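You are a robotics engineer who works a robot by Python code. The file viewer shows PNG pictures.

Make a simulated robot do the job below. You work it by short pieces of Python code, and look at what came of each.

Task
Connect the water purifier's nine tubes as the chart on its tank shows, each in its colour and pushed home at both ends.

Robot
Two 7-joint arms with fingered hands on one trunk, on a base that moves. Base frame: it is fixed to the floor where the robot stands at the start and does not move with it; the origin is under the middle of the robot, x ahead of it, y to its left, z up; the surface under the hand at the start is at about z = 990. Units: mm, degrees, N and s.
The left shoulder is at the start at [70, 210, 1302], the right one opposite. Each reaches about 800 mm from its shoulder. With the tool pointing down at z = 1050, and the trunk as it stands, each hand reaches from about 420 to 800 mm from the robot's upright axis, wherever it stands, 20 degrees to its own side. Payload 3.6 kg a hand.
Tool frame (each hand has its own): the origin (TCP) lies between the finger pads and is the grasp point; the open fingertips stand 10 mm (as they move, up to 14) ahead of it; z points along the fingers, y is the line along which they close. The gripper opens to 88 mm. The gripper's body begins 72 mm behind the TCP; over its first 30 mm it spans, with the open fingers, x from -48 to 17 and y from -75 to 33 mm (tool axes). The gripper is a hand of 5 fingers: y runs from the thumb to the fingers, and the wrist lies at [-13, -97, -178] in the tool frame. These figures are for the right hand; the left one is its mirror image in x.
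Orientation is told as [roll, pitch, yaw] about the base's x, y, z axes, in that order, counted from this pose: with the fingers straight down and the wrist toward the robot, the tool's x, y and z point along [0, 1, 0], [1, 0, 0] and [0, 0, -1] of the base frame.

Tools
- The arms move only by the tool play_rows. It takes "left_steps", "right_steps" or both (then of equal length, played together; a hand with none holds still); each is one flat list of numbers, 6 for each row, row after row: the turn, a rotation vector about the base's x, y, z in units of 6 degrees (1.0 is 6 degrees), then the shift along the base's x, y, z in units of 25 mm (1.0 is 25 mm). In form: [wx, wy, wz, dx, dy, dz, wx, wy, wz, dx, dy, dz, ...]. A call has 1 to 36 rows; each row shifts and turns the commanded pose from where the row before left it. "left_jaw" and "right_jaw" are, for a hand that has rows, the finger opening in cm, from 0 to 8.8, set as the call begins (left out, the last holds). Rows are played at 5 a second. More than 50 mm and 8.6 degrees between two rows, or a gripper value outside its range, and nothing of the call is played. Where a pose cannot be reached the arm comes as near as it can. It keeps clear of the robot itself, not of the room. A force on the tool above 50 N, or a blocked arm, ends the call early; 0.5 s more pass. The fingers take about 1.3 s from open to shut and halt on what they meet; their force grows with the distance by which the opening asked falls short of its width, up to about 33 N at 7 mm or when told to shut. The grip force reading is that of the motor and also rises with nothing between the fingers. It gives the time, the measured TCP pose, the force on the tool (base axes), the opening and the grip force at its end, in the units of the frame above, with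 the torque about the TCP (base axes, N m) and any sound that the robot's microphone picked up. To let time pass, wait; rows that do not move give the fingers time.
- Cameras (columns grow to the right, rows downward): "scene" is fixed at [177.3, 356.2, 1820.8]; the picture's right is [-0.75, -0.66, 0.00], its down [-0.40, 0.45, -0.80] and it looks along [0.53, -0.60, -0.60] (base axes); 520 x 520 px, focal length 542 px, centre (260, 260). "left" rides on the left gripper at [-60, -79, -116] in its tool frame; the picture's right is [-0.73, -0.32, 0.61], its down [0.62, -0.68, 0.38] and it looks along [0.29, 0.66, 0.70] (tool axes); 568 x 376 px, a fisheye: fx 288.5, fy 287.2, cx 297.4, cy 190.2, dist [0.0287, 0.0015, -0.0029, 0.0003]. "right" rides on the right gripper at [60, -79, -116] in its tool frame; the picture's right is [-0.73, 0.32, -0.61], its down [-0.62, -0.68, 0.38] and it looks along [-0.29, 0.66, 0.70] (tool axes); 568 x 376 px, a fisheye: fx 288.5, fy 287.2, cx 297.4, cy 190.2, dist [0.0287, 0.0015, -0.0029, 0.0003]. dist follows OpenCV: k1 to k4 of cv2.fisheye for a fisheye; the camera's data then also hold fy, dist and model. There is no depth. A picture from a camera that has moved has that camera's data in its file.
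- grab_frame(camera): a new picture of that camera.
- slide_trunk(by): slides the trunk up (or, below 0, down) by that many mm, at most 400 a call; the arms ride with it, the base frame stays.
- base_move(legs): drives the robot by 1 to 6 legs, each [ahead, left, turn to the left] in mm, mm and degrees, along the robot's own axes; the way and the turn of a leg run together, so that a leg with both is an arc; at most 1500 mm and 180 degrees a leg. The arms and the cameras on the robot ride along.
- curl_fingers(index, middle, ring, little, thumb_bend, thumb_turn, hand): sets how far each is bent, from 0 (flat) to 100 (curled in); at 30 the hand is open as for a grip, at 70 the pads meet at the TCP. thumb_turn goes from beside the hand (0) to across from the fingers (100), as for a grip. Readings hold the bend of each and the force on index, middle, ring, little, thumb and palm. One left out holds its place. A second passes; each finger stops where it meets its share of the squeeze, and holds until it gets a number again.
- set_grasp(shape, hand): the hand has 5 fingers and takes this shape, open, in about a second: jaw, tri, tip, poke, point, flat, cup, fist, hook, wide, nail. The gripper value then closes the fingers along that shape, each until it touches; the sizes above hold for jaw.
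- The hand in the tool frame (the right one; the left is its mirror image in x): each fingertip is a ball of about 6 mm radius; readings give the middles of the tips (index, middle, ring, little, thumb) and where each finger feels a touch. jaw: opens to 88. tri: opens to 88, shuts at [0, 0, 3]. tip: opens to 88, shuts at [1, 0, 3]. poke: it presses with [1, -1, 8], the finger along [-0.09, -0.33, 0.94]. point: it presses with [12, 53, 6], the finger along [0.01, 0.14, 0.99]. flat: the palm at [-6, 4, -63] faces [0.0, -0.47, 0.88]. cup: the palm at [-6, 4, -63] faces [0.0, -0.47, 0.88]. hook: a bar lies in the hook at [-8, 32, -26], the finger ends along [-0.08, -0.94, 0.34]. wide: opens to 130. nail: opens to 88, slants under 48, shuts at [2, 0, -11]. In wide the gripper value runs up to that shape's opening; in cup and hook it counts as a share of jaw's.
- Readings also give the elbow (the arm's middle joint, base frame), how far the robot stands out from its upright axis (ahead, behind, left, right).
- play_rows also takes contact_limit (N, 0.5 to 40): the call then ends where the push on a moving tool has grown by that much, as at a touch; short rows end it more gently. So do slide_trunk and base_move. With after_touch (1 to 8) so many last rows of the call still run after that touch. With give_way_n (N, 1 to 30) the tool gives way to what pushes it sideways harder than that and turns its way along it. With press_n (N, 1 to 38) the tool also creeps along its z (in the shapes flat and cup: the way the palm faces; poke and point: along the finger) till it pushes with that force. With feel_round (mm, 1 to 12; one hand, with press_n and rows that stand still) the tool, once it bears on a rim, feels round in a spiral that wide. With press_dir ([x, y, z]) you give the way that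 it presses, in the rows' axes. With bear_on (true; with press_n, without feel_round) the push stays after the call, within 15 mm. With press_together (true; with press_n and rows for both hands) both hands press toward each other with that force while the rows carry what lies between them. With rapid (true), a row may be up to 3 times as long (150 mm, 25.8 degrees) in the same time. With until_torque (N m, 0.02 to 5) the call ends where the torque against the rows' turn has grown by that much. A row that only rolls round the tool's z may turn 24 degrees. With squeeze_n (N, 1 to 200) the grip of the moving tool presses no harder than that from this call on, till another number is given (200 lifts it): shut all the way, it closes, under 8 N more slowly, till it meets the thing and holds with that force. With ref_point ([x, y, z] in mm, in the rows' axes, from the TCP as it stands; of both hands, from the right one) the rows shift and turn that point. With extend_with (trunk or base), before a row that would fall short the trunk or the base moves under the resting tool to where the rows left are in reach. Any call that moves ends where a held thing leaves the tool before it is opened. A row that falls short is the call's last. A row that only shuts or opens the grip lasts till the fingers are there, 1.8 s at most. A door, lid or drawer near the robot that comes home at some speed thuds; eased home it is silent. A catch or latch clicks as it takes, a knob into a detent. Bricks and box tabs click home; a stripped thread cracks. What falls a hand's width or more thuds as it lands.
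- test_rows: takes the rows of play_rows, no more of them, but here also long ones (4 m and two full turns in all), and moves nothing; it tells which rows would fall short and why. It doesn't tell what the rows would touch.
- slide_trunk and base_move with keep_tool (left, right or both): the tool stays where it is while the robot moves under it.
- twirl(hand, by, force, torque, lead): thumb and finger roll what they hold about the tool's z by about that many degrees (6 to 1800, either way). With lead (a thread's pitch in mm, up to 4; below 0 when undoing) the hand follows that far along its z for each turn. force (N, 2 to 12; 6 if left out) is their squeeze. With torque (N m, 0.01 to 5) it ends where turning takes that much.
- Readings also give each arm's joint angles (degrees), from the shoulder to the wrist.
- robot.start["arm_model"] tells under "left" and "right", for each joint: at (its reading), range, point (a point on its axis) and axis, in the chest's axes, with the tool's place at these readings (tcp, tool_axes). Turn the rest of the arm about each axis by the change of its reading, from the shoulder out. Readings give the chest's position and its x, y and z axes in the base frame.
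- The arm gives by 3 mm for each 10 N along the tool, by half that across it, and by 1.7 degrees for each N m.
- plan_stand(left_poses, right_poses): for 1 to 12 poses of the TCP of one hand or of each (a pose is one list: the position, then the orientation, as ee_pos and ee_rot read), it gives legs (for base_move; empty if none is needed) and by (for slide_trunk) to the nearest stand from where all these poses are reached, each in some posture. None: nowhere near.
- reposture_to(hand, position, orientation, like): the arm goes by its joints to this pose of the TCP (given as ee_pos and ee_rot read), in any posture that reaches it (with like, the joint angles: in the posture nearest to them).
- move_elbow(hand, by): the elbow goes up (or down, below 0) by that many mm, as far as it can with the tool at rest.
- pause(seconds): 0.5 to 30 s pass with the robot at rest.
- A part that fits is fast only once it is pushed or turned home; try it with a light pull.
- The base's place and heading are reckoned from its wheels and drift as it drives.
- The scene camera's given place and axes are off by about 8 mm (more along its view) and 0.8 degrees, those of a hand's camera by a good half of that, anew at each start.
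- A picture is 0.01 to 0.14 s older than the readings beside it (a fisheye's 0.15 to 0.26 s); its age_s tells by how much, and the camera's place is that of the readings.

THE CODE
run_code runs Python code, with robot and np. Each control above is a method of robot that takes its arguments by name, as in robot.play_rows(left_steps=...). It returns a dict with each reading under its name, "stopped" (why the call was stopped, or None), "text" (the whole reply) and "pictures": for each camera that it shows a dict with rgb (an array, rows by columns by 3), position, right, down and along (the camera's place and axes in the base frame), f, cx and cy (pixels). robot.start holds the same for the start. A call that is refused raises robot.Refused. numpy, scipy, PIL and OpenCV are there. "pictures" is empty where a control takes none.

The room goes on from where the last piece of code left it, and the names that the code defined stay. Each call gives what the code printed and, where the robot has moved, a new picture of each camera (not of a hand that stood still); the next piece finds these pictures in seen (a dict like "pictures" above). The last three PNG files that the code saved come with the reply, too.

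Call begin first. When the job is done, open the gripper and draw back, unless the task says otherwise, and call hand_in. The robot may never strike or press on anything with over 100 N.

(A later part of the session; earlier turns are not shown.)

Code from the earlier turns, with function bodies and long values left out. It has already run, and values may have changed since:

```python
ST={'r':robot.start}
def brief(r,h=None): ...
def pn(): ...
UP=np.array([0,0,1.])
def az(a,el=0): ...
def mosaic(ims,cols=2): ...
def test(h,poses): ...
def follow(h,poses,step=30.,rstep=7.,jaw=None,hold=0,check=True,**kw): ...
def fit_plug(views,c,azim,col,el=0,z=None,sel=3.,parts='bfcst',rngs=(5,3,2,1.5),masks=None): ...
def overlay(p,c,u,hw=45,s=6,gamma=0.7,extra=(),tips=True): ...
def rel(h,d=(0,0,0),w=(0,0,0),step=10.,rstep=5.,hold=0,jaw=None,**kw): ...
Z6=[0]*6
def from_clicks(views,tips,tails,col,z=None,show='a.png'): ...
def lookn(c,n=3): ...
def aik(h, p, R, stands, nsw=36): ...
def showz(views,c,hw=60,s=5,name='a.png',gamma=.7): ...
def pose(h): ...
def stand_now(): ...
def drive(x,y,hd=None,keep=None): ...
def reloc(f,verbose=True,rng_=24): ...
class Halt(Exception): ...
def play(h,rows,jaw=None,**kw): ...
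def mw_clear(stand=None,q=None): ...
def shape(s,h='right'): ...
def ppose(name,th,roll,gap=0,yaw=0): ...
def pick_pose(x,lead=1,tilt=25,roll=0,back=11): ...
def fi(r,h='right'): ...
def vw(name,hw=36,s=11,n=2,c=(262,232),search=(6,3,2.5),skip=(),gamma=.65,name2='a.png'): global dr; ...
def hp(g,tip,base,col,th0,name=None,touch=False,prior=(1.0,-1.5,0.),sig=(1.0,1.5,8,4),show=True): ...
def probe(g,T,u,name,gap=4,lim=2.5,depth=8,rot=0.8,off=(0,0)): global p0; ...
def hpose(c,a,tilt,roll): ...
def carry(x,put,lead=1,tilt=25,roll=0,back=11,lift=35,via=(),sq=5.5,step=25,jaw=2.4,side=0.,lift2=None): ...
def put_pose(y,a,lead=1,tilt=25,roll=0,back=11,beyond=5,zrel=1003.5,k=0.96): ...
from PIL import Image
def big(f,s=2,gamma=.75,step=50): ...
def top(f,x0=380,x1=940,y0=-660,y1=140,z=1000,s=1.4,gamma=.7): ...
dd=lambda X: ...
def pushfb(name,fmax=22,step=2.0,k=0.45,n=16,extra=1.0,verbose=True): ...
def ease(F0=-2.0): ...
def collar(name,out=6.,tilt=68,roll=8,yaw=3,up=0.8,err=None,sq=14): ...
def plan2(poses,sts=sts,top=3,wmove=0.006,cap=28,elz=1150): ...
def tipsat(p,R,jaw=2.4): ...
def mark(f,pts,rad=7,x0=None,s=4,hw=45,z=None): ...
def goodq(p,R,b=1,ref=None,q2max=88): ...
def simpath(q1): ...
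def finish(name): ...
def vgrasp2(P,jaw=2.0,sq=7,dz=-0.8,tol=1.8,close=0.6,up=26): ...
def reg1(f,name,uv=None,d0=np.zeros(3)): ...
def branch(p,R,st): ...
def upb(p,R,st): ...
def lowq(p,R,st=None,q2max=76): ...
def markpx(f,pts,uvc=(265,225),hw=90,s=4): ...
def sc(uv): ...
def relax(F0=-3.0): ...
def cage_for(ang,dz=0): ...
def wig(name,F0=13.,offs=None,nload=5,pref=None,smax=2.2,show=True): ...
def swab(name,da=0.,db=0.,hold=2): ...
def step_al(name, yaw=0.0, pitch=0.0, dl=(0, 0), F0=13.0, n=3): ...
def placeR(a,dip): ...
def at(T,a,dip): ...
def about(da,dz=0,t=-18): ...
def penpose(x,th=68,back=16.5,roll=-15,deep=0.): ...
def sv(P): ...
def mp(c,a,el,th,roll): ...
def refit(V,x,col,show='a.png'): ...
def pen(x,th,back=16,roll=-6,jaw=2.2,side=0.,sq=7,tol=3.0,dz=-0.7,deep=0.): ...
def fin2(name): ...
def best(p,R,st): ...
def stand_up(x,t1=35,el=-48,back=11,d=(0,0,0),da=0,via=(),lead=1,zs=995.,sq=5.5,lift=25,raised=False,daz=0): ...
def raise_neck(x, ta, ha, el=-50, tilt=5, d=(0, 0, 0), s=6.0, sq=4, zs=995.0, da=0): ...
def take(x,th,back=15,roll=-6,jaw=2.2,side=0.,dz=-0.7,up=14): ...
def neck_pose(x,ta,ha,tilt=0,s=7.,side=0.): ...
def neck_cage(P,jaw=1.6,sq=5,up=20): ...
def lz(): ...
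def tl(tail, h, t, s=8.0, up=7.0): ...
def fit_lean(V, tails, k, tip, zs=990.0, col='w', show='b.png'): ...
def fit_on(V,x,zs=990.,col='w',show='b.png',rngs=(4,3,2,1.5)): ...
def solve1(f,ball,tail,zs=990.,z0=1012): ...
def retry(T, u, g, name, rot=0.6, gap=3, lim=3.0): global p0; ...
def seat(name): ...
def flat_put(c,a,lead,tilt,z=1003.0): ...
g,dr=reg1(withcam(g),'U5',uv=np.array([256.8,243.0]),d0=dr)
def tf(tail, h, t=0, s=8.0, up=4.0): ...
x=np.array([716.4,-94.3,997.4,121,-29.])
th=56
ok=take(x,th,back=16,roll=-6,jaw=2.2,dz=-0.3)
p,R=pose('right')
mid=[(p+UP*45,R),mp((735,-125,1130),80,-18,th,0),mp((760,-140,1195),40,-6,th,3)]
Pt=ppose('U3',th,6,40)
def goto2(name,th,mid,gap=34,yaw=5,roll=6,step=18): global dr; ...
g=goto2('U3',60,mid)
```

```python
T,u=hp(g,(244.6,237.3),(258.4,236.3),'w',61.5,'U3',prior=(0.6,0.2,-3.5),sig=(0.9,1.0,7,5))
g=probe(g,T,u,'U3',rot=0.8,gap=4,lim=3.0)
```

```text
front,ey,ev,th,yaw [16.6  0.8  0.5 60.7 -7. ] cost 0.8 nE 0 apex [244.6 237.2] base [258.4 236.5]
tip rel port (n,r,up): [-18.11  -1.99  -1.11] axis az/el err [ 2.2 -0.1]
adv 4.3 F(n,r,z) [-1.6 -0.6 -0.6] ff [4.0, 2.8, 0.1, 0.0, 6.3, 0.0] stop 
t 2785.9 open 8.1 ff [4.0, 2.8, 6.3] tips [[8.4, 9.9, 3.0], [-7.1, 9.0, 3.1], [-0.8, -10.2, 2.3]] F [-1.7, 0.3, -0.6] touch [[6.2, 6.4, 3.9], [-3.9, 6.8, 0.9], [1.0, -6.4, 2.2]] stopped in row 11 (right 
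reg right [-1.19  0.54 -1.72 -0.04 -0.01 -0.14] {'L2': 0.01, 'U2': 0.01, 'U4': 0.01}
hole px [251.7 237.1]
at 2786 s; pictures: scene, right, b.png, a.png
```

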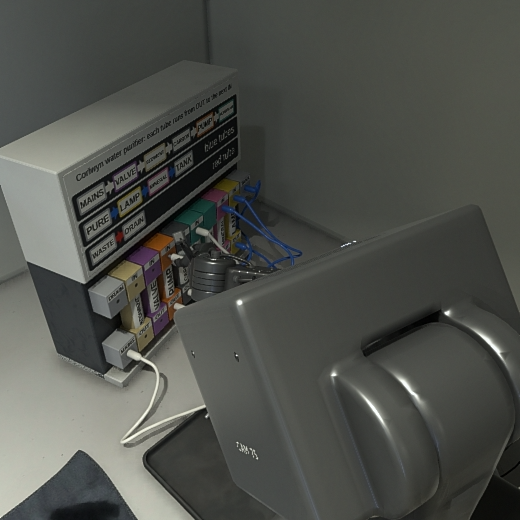

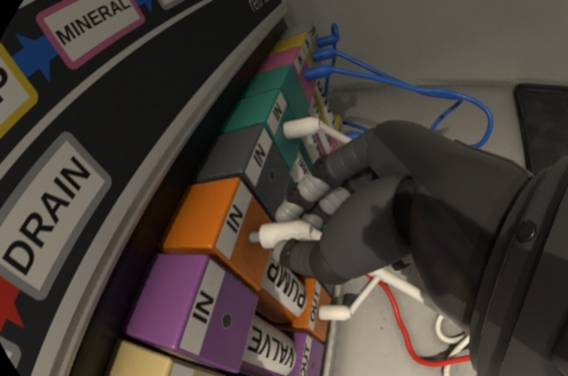

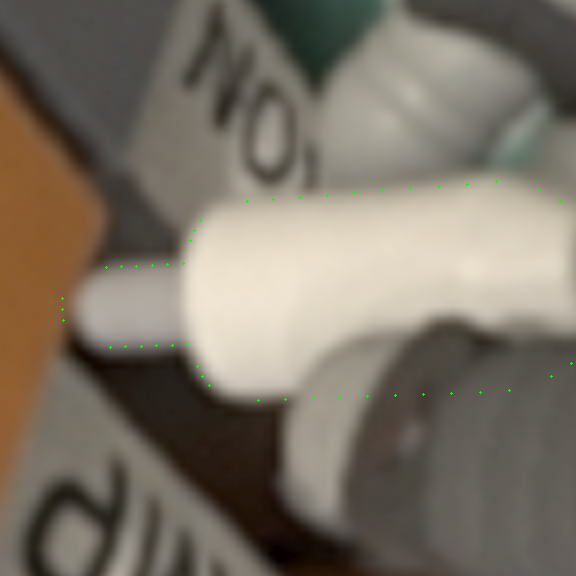

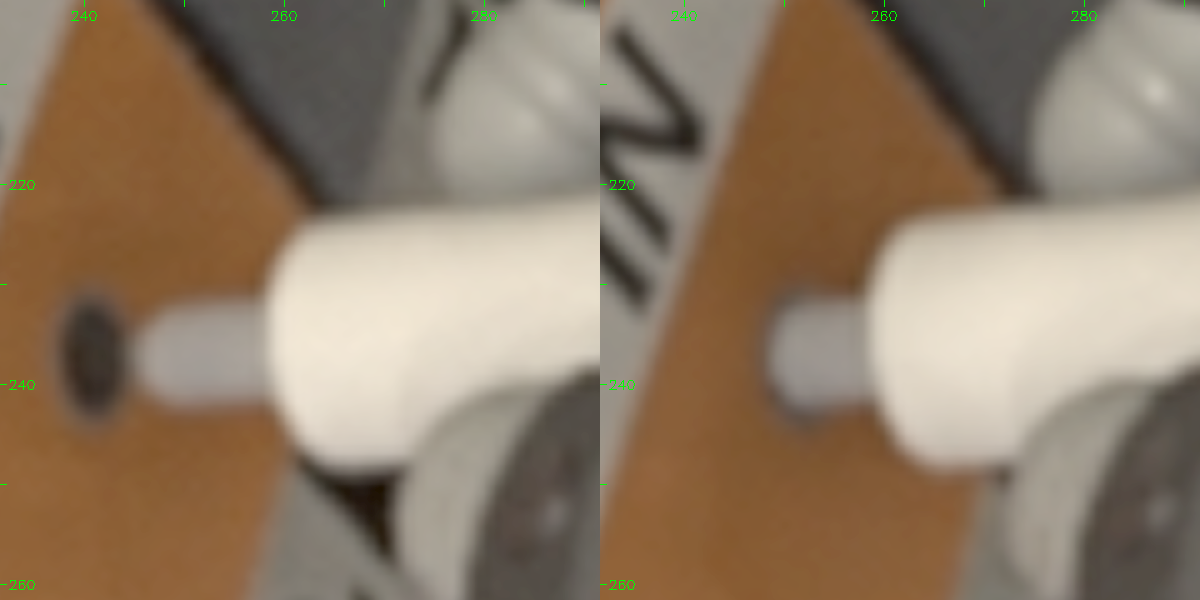

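```python
r=rel('right',pn()*1.2,step=1.5,hold=1)
ok=seat('U3')
```

```text
t 2787.1 open 7.1 ff [7.3, 4.8, 10.7] tips [[8.0, 9.9, 4.4], [-7.1, 9.0, 3.1], [-0.1, -8.9, 1.8]] F [-2.12, -0.54, 0.08] touch [[6.6, 7.0, 5.0], [-5.4, 6.6, 0.6], [-0.4, -5.5, 1.8]] 
(0, 0) n,a,b [ 3.   0.8 -0.1] F [-4.3  0.1  0.6] ff [8.6, 6.1, 11.6] op 7.1
(0, 0) n,a,b [ 4.9  0.7 -0.4] F [-6.3  0.7  0.5] ff [8.9, 6.1, 11.5] op 7.1
(0, 0) n,a,b [ 5.8 -0.3  0.1] F [-8.4  0.  -0.7] ff [8.0, 6.6, 11.4] op 6.9
NO SNAP U3 t 2789.9
(0, 0) n,a,b [7.1 0.3 0.1] F [-9.6  0.1  0.3] ff [8.2, 6.5, 11.8] op 6.8
(0, 0) n,a,b [8.2 0.2 0. ] F [-12.4  -1.1  -0.2] ff [8.2, 7.2, 12.7] op 7.0
(0, 0) n,a,b [ 8.2 -0.   0. ] F [-13.2  -0.5  -0.8] ff [8.0, 6.1, 12.9] op 6.5
(0, 0) n,a,b [ 8.  -0.   0.1] F [-13.3  -0.5  -0.5] ff [8.2, 6.3, 13.0] op 6.5
NO SNAP U3 t 2793.6
t 2793.6 open 6.5 ff [8.2, 6.3, 13.0] tips [[7.1, 10.4, 2.9], [-8.8, 8.7, 2.8], [-1.5, -8.4, 2.2]] F [-13.12, -2.03, -0.5] touch [[5.8, 6.9, 4.7], [-6.3, 6.1, 2.0], [-1.0, -5.2, 2.7]]
at 2794 s; pictures: scene, right, a.png, b.png
```

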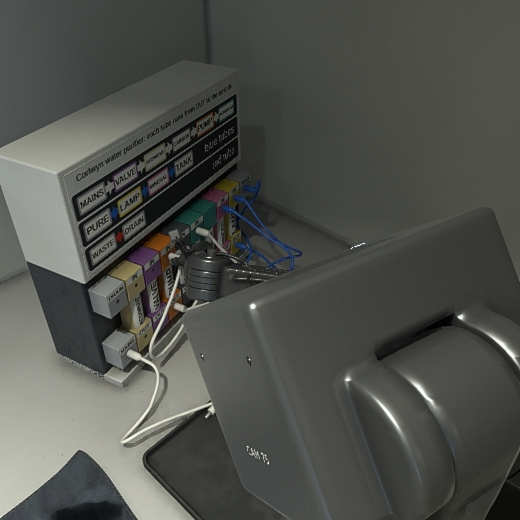

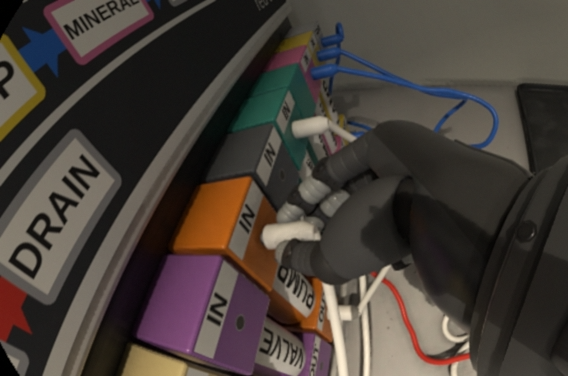

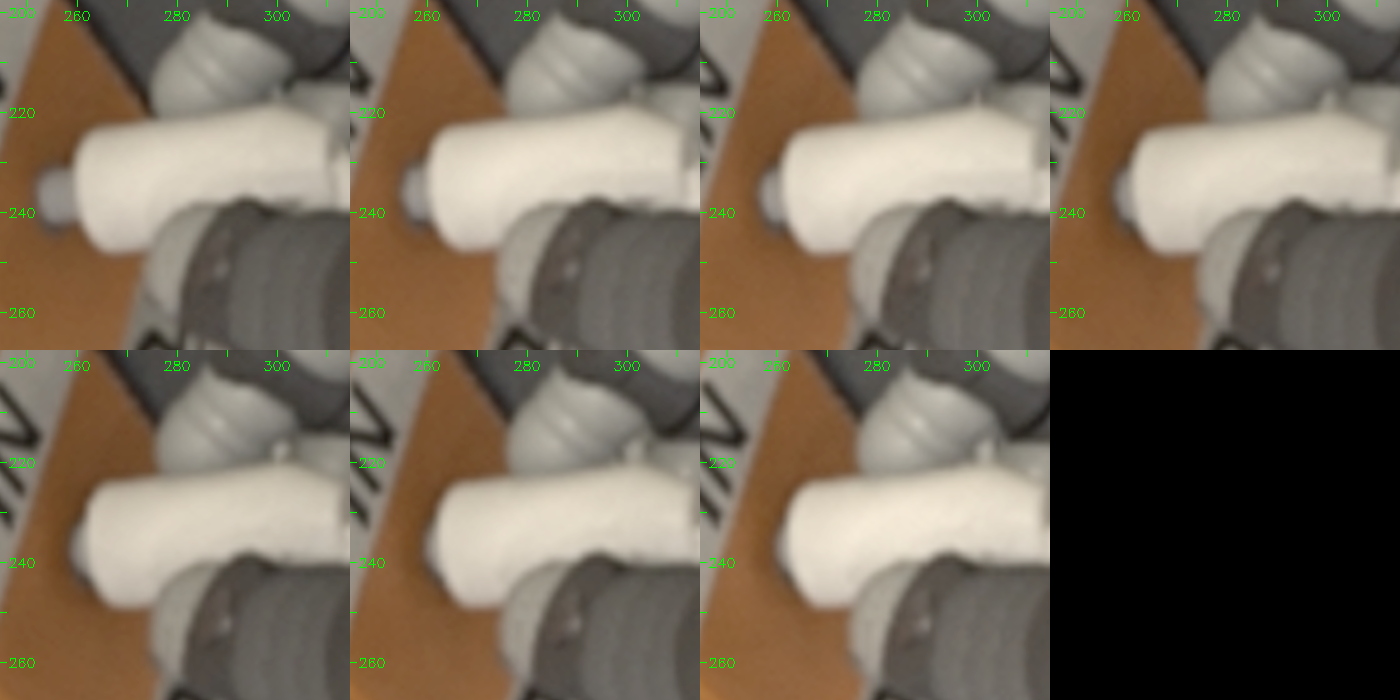

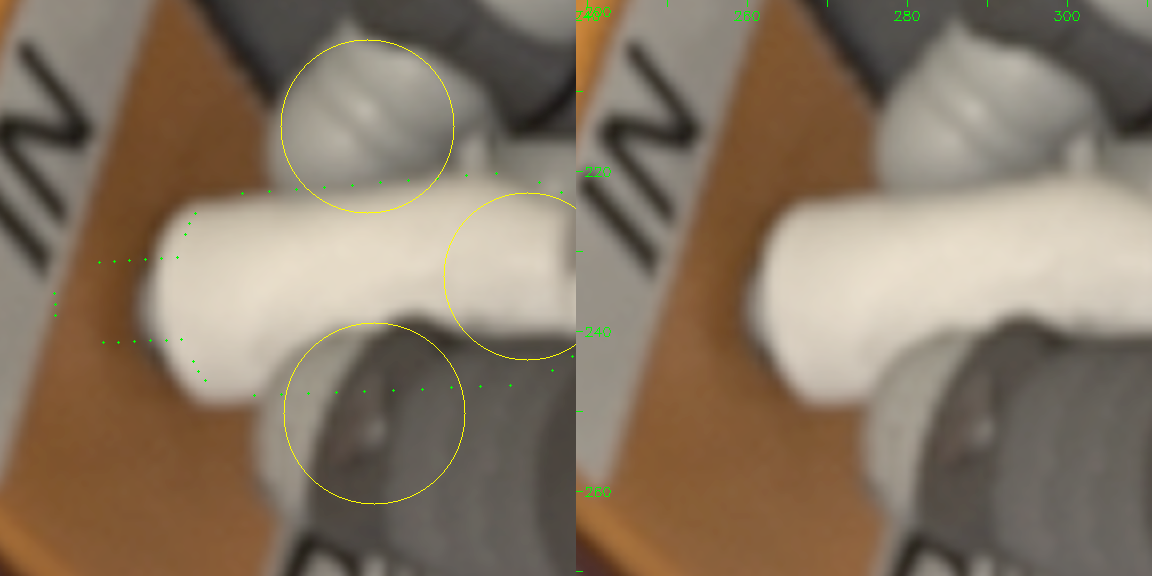

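```python
ok=wig('U3',F0=16.5,offs=[(0.8,0),(-0.8,0),(0,0.8),(0,-0.8)],nload=2,smax=1.8,pref=ST['pref']); fi(ST['r'])
if ok: g=fin2('U3')
```

```text
HEARD snap
(0, 0) n,a,b [ 9.4  0.2 -0.1] F [-11.1   0.3  -0.6] ff [8.5, 6.0, 12.7] op 6.4
SEATED U3 t 2794.8
t 2794.8 open 6.4 ff [8.5, 6.0, 12.7] tips [[7.1, 10.4, 2.9], [-8.8, 8.7, 2.8], [-1.5, -8.4, 2.2]] F [-10.82, -2.33, -0.65] touch [[5.9, 6.8, 4.4], [-6.5, 5.8, 2.0], [-0.2, -6.2, 2.5]] 
final [-11.6  -0.1   0.1] [8.8, 6.1, 0.1, 0.0, 12.7, 0.1]
final [-13.9  -0.9  -0.8] [8.4, 6.5, 0.1, 0.0, 13.4, 0.0]
eased [1.1 0.1 0.2]
reg right [ 0.13  0.47 -1.76 -0.01 -0.02  0.02] {'U2': 0.0, 'U4': 0.0}
at 2804 s; pictures: scene, right, a.png, b.png
```

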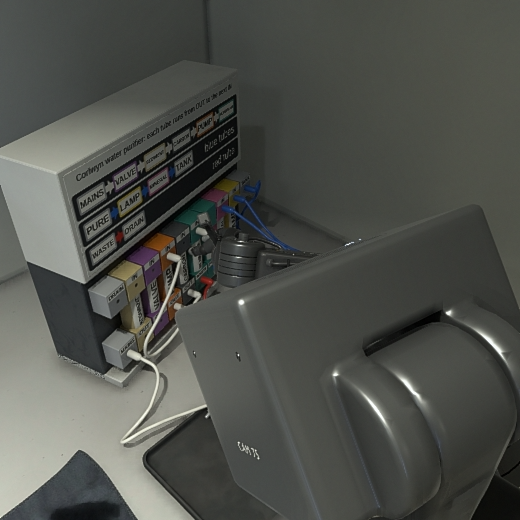

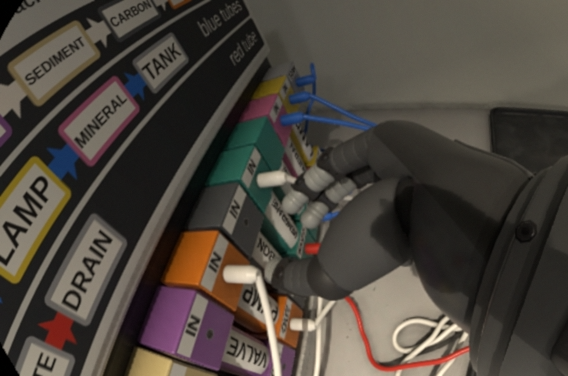

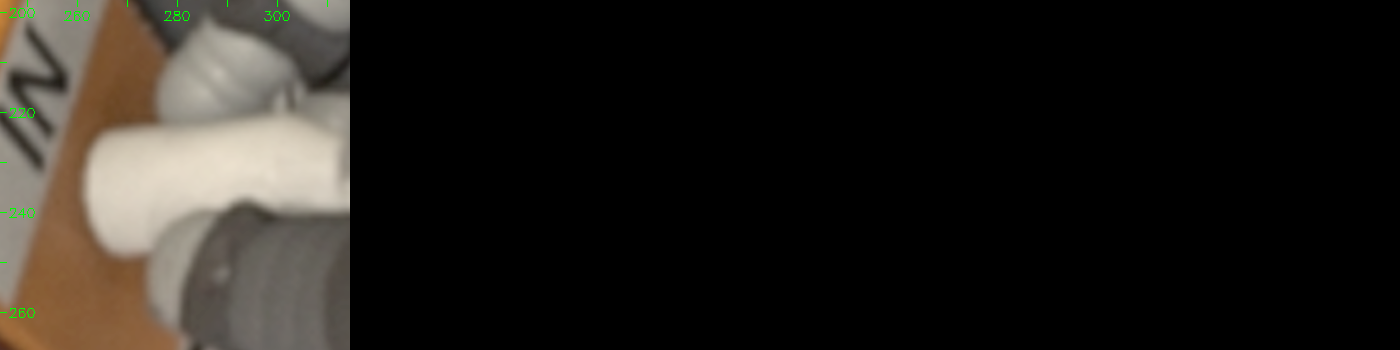

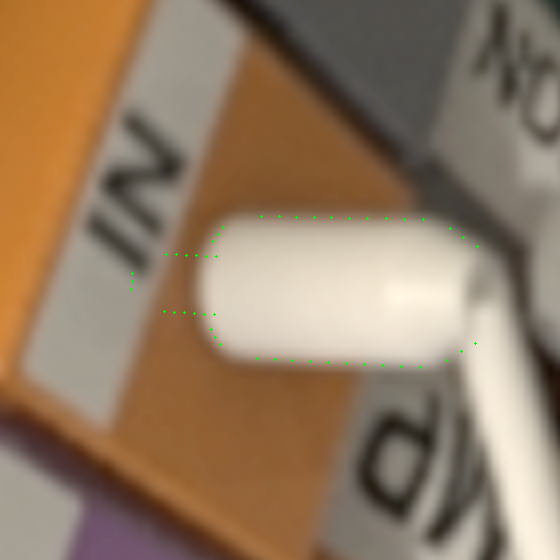

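```python
p,R=pose('right')
r=follow('right',[(p+np.array([-60,-10,10]),R),hpose((690,-200,1170),55,30,0)],step=20)
V=sv((((680,-215,1140),70,20),((690,-190,1120),115,10),((640,-330,1110),90,8)))
print([v['position'].round() for v in V]); brief(ST['r'],'right')
Image.fromarray(mosaic([big(v,1.5) for v in V[:2]],1)).save('a.png'); Image.fromarray(big(V[2],1.8)).save('b.png')
Image.fromarray(mosaic([top(v,540,880,-400,120,1003,1.5) for v in V[1:]],2)).save('c.png')
```

```text
[array([ 607., -175., 1270.]), array([ 599., -191., 1246.]), array([ 558., -289., 1235.])]
right pos [618.9, -347.7, 1113.0] rot [8.1, -0.1, -2.3] F [0.7, 1.9, -0.1] open 28.1 grip 0.0 q [40.3, 88.5, -57.7, 83.0, 107.6, -37.0, -13.1] elbow [245.2, -313.6, 1374.6]
stopped None base [158.9, 206.1, -1.8] out [527.0, 267.0, 560.0, 624.0] chest [163.8, 205.1, 1389.0]
at 2813 s; pictures: scene, right, a.png, b.png, c.png
```

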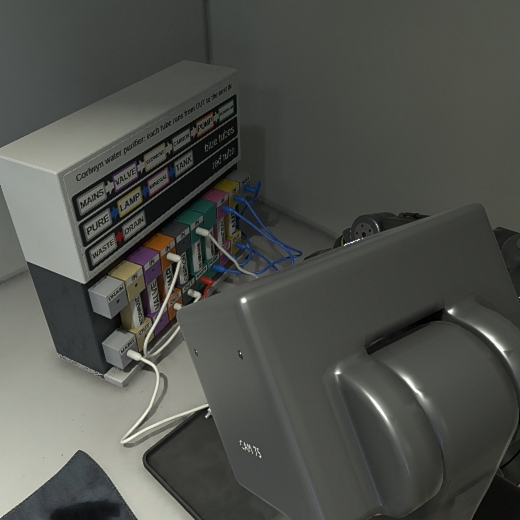

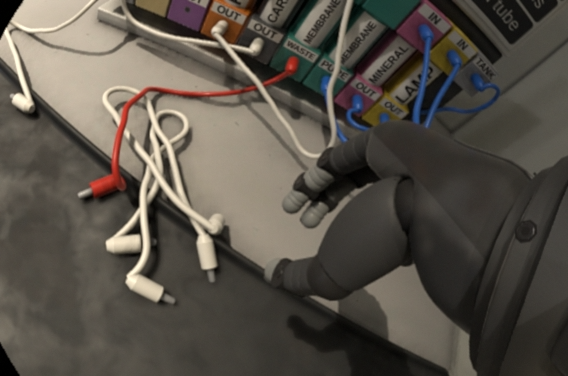

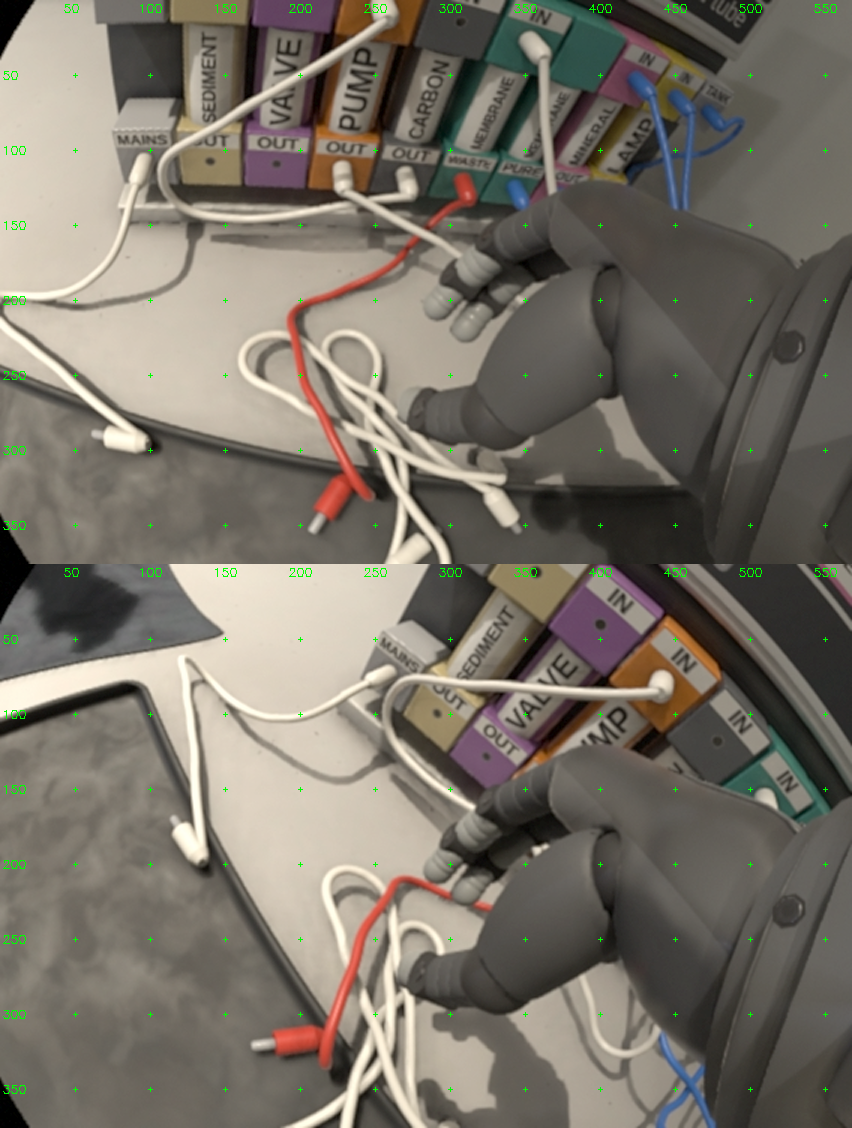

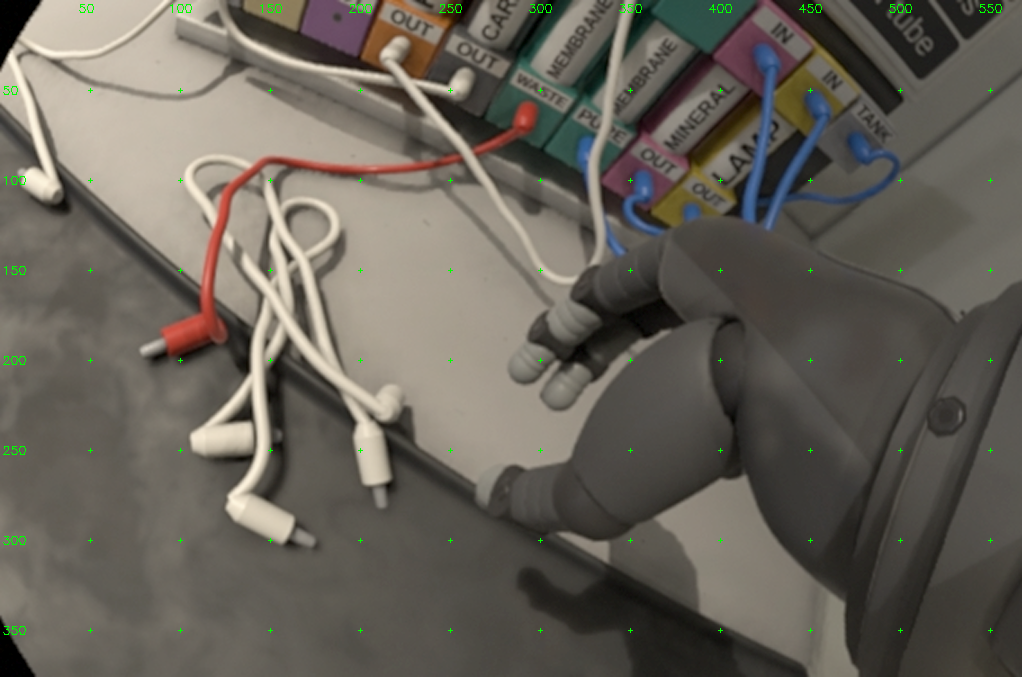

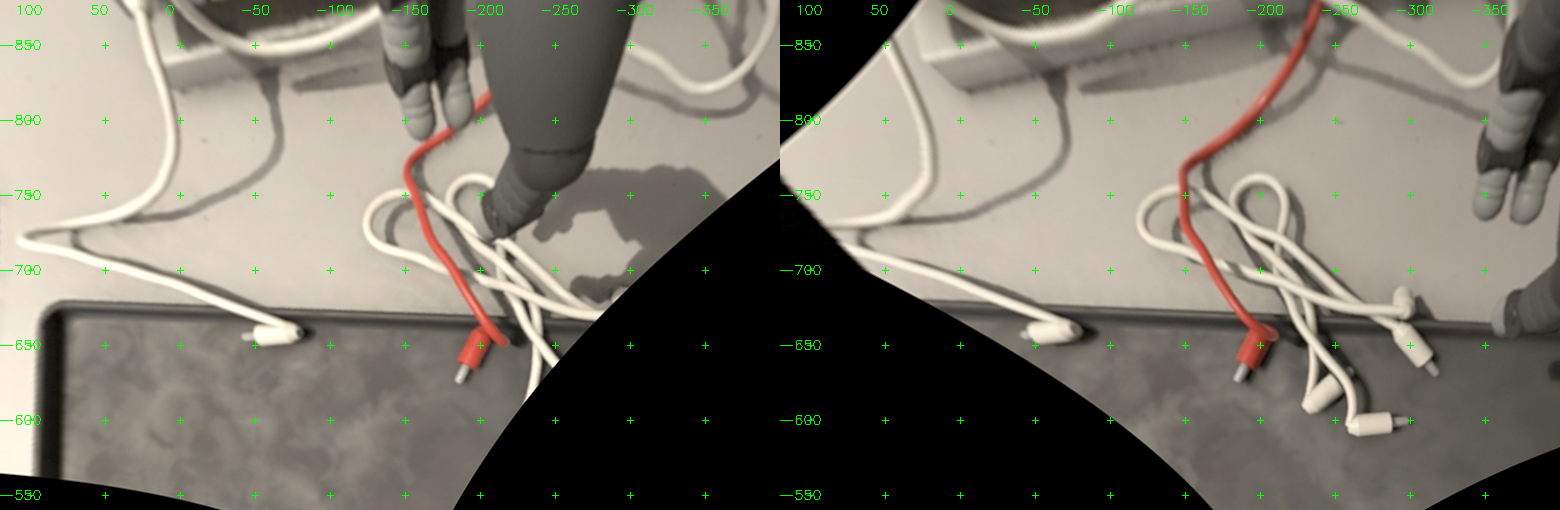

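```python
PS={'cage40':hpose((604,-252,1010),40,0,0),'pull':hpose((490,-370,1040),55,0,0),'put-110':tl((728,-105,1036),170,-22),'put-340':tl((728,-340,1036),170,-22),'put-400':tl((728,-398,1036),170,-22),'V-110':hpose((705,-115,1004),17,26,-6),'V-340':hpose((705,-345,1004),17,26,-6),'V-400':hpose((705,-410,1004),17,26,-6),'L2g':ppose('L2',60,6,34,5),'L2':ppose('L2',63,6,0,7),'L1g':ppose('L1',60,6,34,5),'L1':ppose('L1',63,6,0,7),'U4':ppose('U4',65,6,0,7),'U2':ppose('U2',62,6,30,7),'U0':ppose('U0',62,6,30,7)}
print(' '*12,list(PS))
for st in [(164,208,0),(200,208,0),(200,260,0),(160,260,0),(200,330,0),(160,330,0),(200,260,15),(200,330,15),(200,400,0)]:
    print(st,[best(p,R,st+(1388,)) for p,R in PS.values()],round(mw_clear(st+(1388,))))
```

```text
['cage40', 'pull', 'put-110', 'put-340', 'put-400', 'V-110', 'V-340', 'V-400', 'L2g', 'L2', 'L1g', 'L1', 'U4', 'U2', 'U0']
(164, 208, 0) [20, 37, 44, -50, -50, 6, 36, 48, 23, 28, 16, 21, 28, 11, 4] 202
(200, 208, 0) [20, 34, 47, 6, -50, 2, 35, 45, 20, 22, 12, 15, 24, 9, 0] 180
(200, 260, 0) [26, 39, 39, -50, -50, 8, 43, 56, 27, 29, 20, 22, 28, 10, 2] 180
(160, 260, 0) [29, 44, 36, -50, -50, 12, 45, 44, 32, 37, 23, 28, 33, 16, 6] 205
(200, 330, 0) [37, 44, 31, -50, -50, 18, 55, 14, 36, 40, 29, 31, 38, 20, 6] 180
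(160, 330, 0) [36, 49, 26, -50, -50, 21, 42, -50, 41, 44, 32, 38, 42, 23, 10] 205
(200, 260, 15) [34, -50, 32, -50, -50, 8, 26, 36, 27, 28, 19, 20, 28, 10, -5] 208
(200, 330, 15) [42, 40, 29, -50, -50, 18, 37, 26, 37, 38, 30, 31, 38, 21, 10] 176
(200, 400, 0) [46, 18, 19, -50, -50, 28, -50, -50, 45, 48, 38, 42, 50, 30, 14] 180
at 2813 s; pictures: none, as the robot has not moved
```

```python
tt=-12
WP=[hpose((601,-277,1006),98,tt,0),hpose((500,-340,1040),105,tt,0),hpose((480,-260,1190),135,tt,0),hpose((490,-130,1190),165,tt,0),hpose((600,-108,1110),185,tt,0),put_pose(-102,12,-1,tt,0,10,beyond=14),hpose((700,-100,1004),12,28,-6)]
def best2(p,R,st):
    q,M,el=aik('right',p,R,[np.array(st,float)],48); M=M[0,:,1].copy(); q=q[0,:,1]; el=el[0]
    M[(el[:,1]<-545)|(el[:,2]<1130)|(q[:,2]>25)|(q[:,1]<12)|(q[:,1]>125)]=-50; return round(M.max())
for st in [(164,208,0),(180,270,0),(180,300,0),(180,330,0),(200,330,0),(200,330,15)]:
    print(st,[best2(p,R,st+(1388,)) for p,R in WP])
```

```text
(164, 208, 0) [44, 40, 24, 13, 24, 21, -1]
(180, 270, 0) [53, 31, 26, 22, 21, 15, 4]
(180, 300, 0) [52, 28, 28, 24, 18, 11, 8]
(180, 330, 0) [58, 29, 23, 21, 16, 5, 12]
(200, 330, 0) [40, 29, 22, 22, 17, 10, 11]
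(200, 330, 15) [26, 29, -50, -50, 16, 13, 12]
at 2813 s; pictures: none, as the robot has not moved
```

```python
r=follow('right',[hpose((660,-160,1110),85,12,0)],step=20)
r=drive(185,320,0,keep='right')
g,d,obs=reloc(lookn('right',2))
play('right',[Z6],squeeze_n=200); shape('tip'); play('right',[Z6]*2,jaw=2.4)
V=sv((((590,-335,1060),70,8),((660,-300,1060),125,0)))
print([v['position'].round() for v in V]); brief(ST['r'],'right')
showz(V,np.array([612,-270,1004.]),hw=75,s=4)
```

```text
base [ 191.3  319.    -0.5 1389.5] None
reg right [ 0.83  1.08  0.06  0.11  0.05 -0.07] {'L1': 0.06, 'L2': 0.06, 'U4': 0.01}
[array([ 527., -268., 1185.]), array([ 559., -299., 1178.])]
right pos [638.4, -318.0, 1062.2] rot [-0.2, -0.1, 32.8] F [-0.1, 0.1, -0.8] open 24.6 grip 0.1 q [54.3, 64.7, -58.3, 27.4, 122.6, -70.6, -87.1] elbow [369.6, -167.6, 1314.4]
stopped None base [191.3, 317.6, -2.4] out [519.0, 267.0, 560.0, 744.0] chest [191.2, 317.7, 1388.5]
at 2827 s; pictures: scene, right, left, a.png
```

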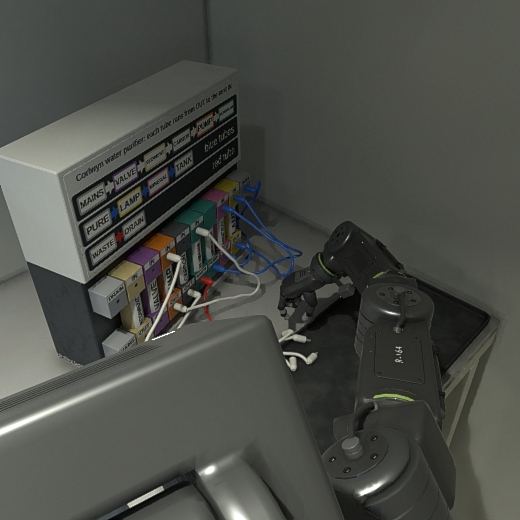

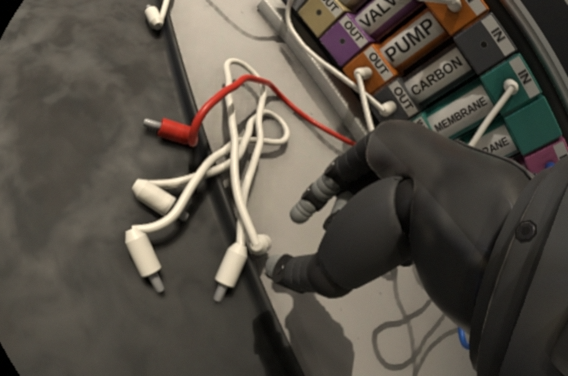

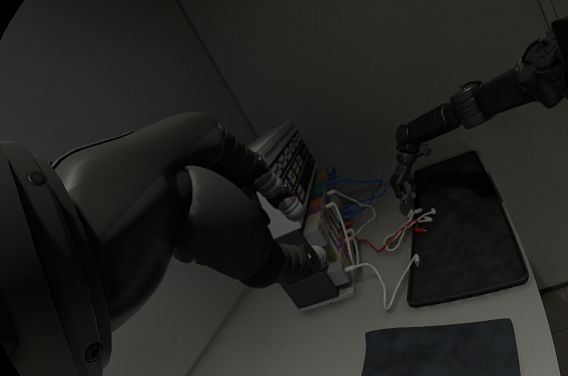

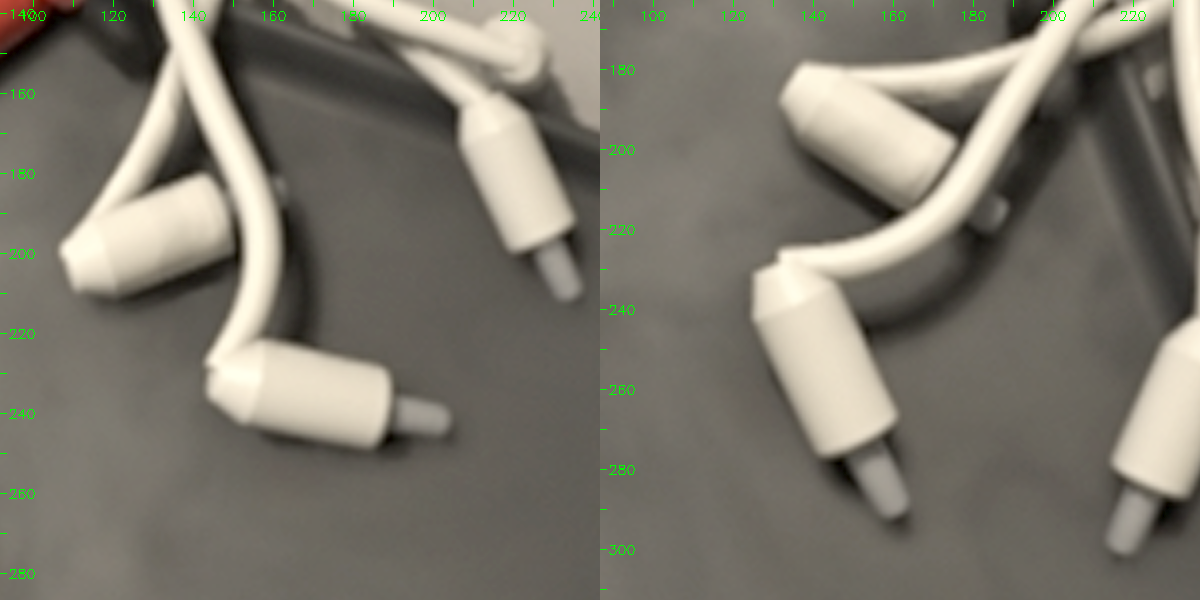

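```python
x=from_clicks(V[1:],[(161,291)],[(132,232)],'w',z=1003,show=None); x0_=from_clicks(V[:1],[(204,241.5)],[(144,232)],'w',z=1003,show=None)
x=(x+x0_)/2; x[2]=1002.3; x[4]=0
put=flat_put((455,-365),218,-1,0,z=1003.5)
via=[hpose((565,-295,1020),85,0,0),hpose((510,-330,1025),60,0,0)]
print([best2(*v,stand_now()) for v in [pick_pose(x,-1,0,0,9)]+via+[put]])
try: r=carry(x,put,lead=-1,tilt=0,back=9,lift=10,lift2=14,via=via,sq=5.5,step=18)
except Halt as e: print('HALT',e)
V=sv((((490,-400,1062),70,5),((580,-360,1110),80,5)))
Image.fromarray(mosaic([big(v,1.5) for v in V],1)).save('a.png')
Image.fromarray(top(V[1],400,800,-440,-80,1003,2)).save('b.png')
```

```text
len 38.8 plug [ 598.1 -286.6 1002.9  -85.2    0.1] [46] 0.35
len 40.5 plug [ 598.  -286.7 1003.   -86.6   -0. ] [43] 0.28
[50, 29, 46, 46]
touch z 1004.1 want 1005.3 [[2.5, 19.0, 10.2], None, None, None, None]
pos [574.5, -293.6, 1004.2] rot [0.1, 0.3, 2.4] F [0.6, -0.56, 2.27] M [-0.01, -0.04, -0.03] open 8.9 grip 5.7 ff [8.9, 0.0, 0.0, 0.1, 6.1, 0.0] tips [[0.7, 9.6, 4.2], [-6.8, -1.8, -48.7], [0.6, -11.8, 1.7]] stop None [('right_touch', [[1.9, 6.9, 5.5], None, None, None, [0.1, -8.2, 2.4]])]
t 2837.8 open 8.7 ff [6.0, 0.0, 5.9] tips [[0.5, 9.6, 4.0], [-6.8, -1.8, -48.7], [1.5, -12.4, 2.1]] F [0.3, 0.9, -0.1] touch [[1.1, 6.3, 3.5], [1.3, -7.9, 1.4]] 
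held for 4.2
at 2845 s; pictures: scene, right, a.png, b.png
```

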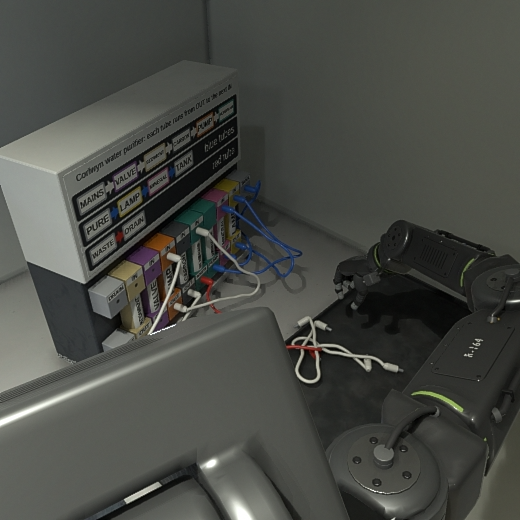

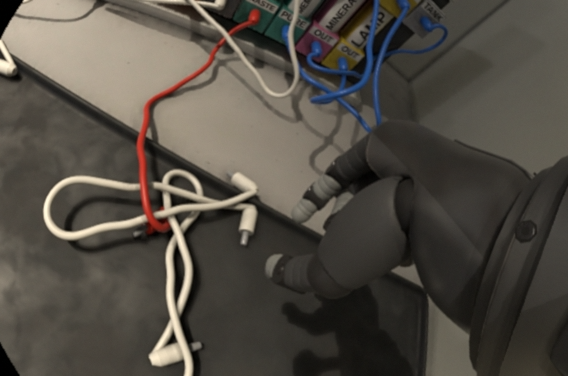

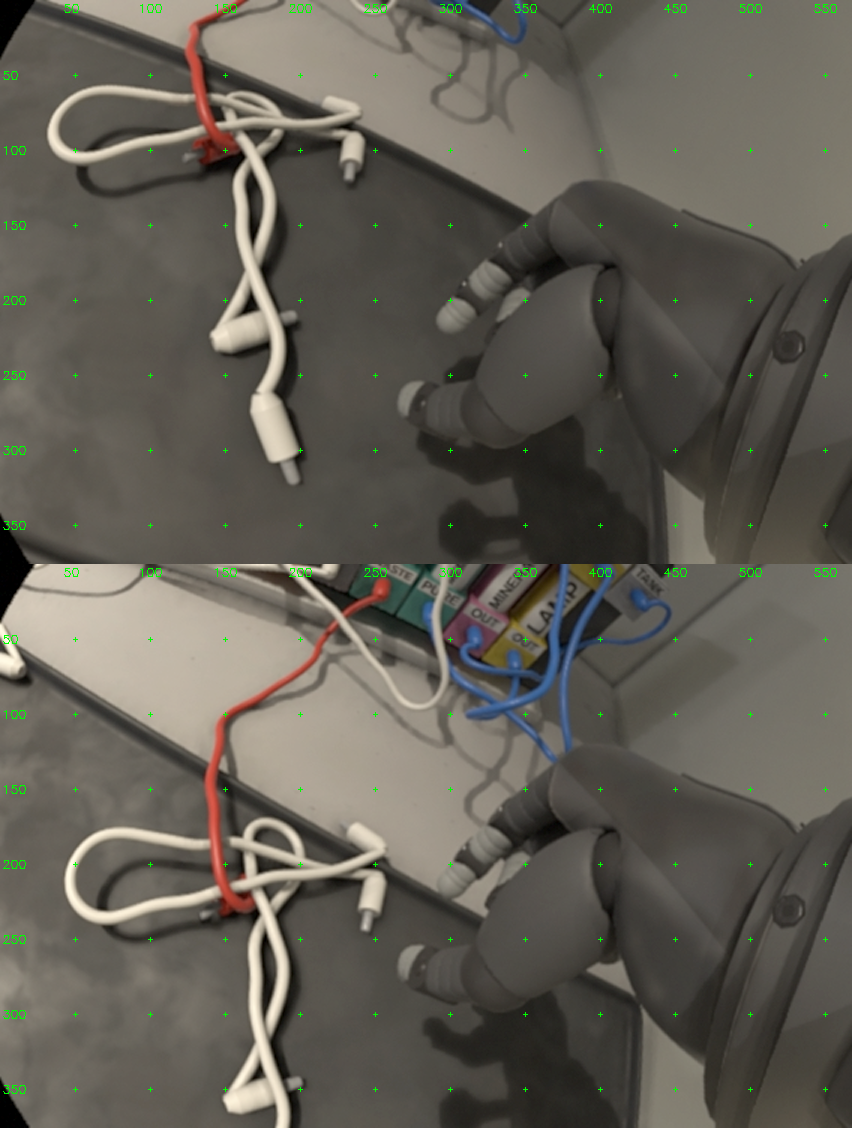

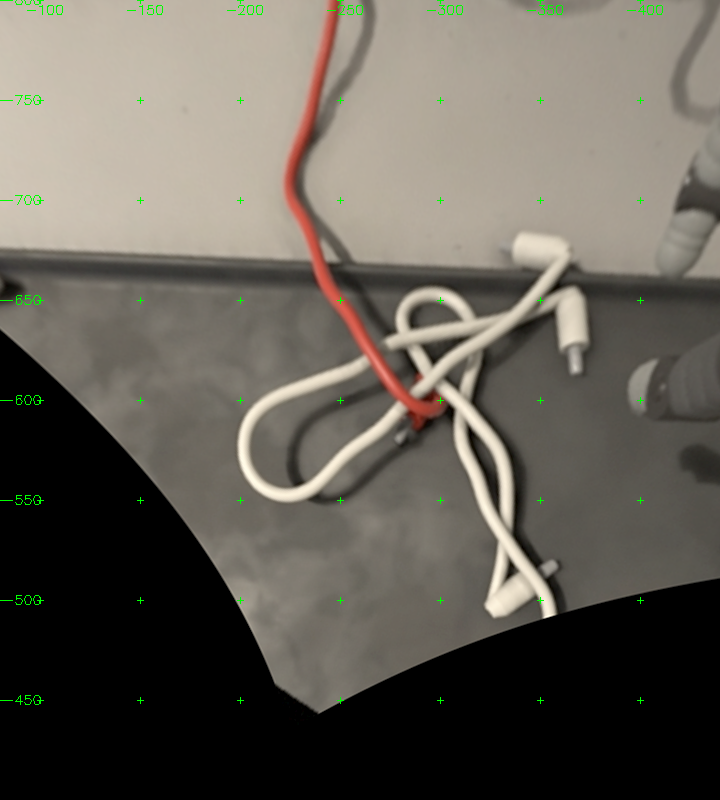

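```python
V=sv((((600,-360,1075),65,10),((665,-325,1070),125,3),((600,-280,1080),30,15)))
print([v['position'].round() for v in V])
showz(V,np.array([610,-300,1010.]),hw=75,s=4,gamma=.8)
Image.fromarray(mosaic([top(v,520,700,-390,-190,1010,3.2) for v in V[:2]],2)).save('b.png')
```

```text
TEST: right hand would fall short: row 6, 7, 8 (row 6: the arm is stretched; short by 4.0 mm and 3.0 degrees; no clear posture reaches the last pose from here; it does with the base 0.0 mm ahead and -100.0 to the left; it does with the tool turned by [-25.0, -16.0, 0.0] degrees about the base axes; with extend_with the robot looks for a place from which the rows are in reach)
Traceback (most recent call last):
  File "code534", line 1, in <module>
    V=sv((((600,-360,1075),65,10),((665,-325,1070),125,3),((600,-280,1080),30,15)))
  File "code437", line 6, in sv
    p,R=hpose(c_,a_,t_,0); r=follow('right',[(p,R)],hold=3); V.append(lookn('right',2))
                             ~~~~~~^^^^^^^^^^^^^^^^^^^^^^^^
  File "code22", line 16, in follow
    if check and not test(h,poses): raise RuntimeError('not reachable')
                                    ^^^^^^^^^^^^^^^^^^^^^^^^^^^^^^^^^^^
RuntimeError: not reachable
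at 2846 s; pictures: scene, right
```

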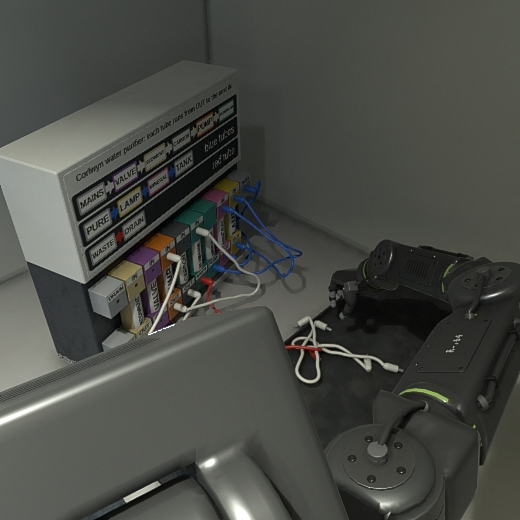

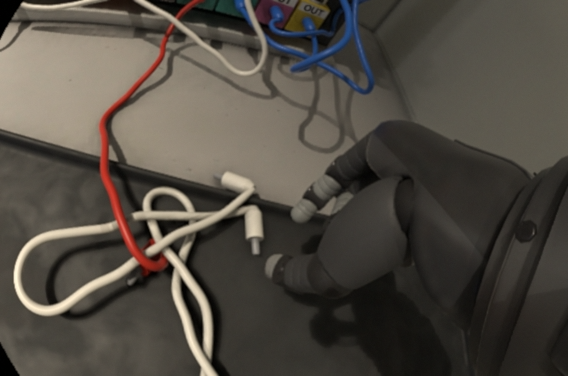

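```python
r=follow('right',[hpose((640,-230,1100),75,12,0)],step=20)
r=drive(190,190,0,keep='right')
g,d,obs=reloc(lookn('right',2))
V=sv((((590,-345,1068),70,10),((660,-320,1068),145,3),((585,-305,1075),35,20)))
print([v['position'].round() for v in V])
showz(V,np.array([605,-295,1010.]),hw=65,s=4,gamma=.8)
Image.fromarray(mosaic([top(v,520,700,-390,-190,1010,3.2) for v in V[:2]],2)).save('b.png')
```

```text
base [ 184.8  187.6    0.1 1391.9] None
reg right [ 0.48  2.26  0.35 -0.01 -0.03  0.02] {'L1': 0.01, 'L2': 0.01}
[array([ 525., -283., 1195.]), array([ 570., -357., 1189.]), array([ 550., -229., 1205.])]
at 2860 s; pictures: scene, right, left, a.png, b.png
```

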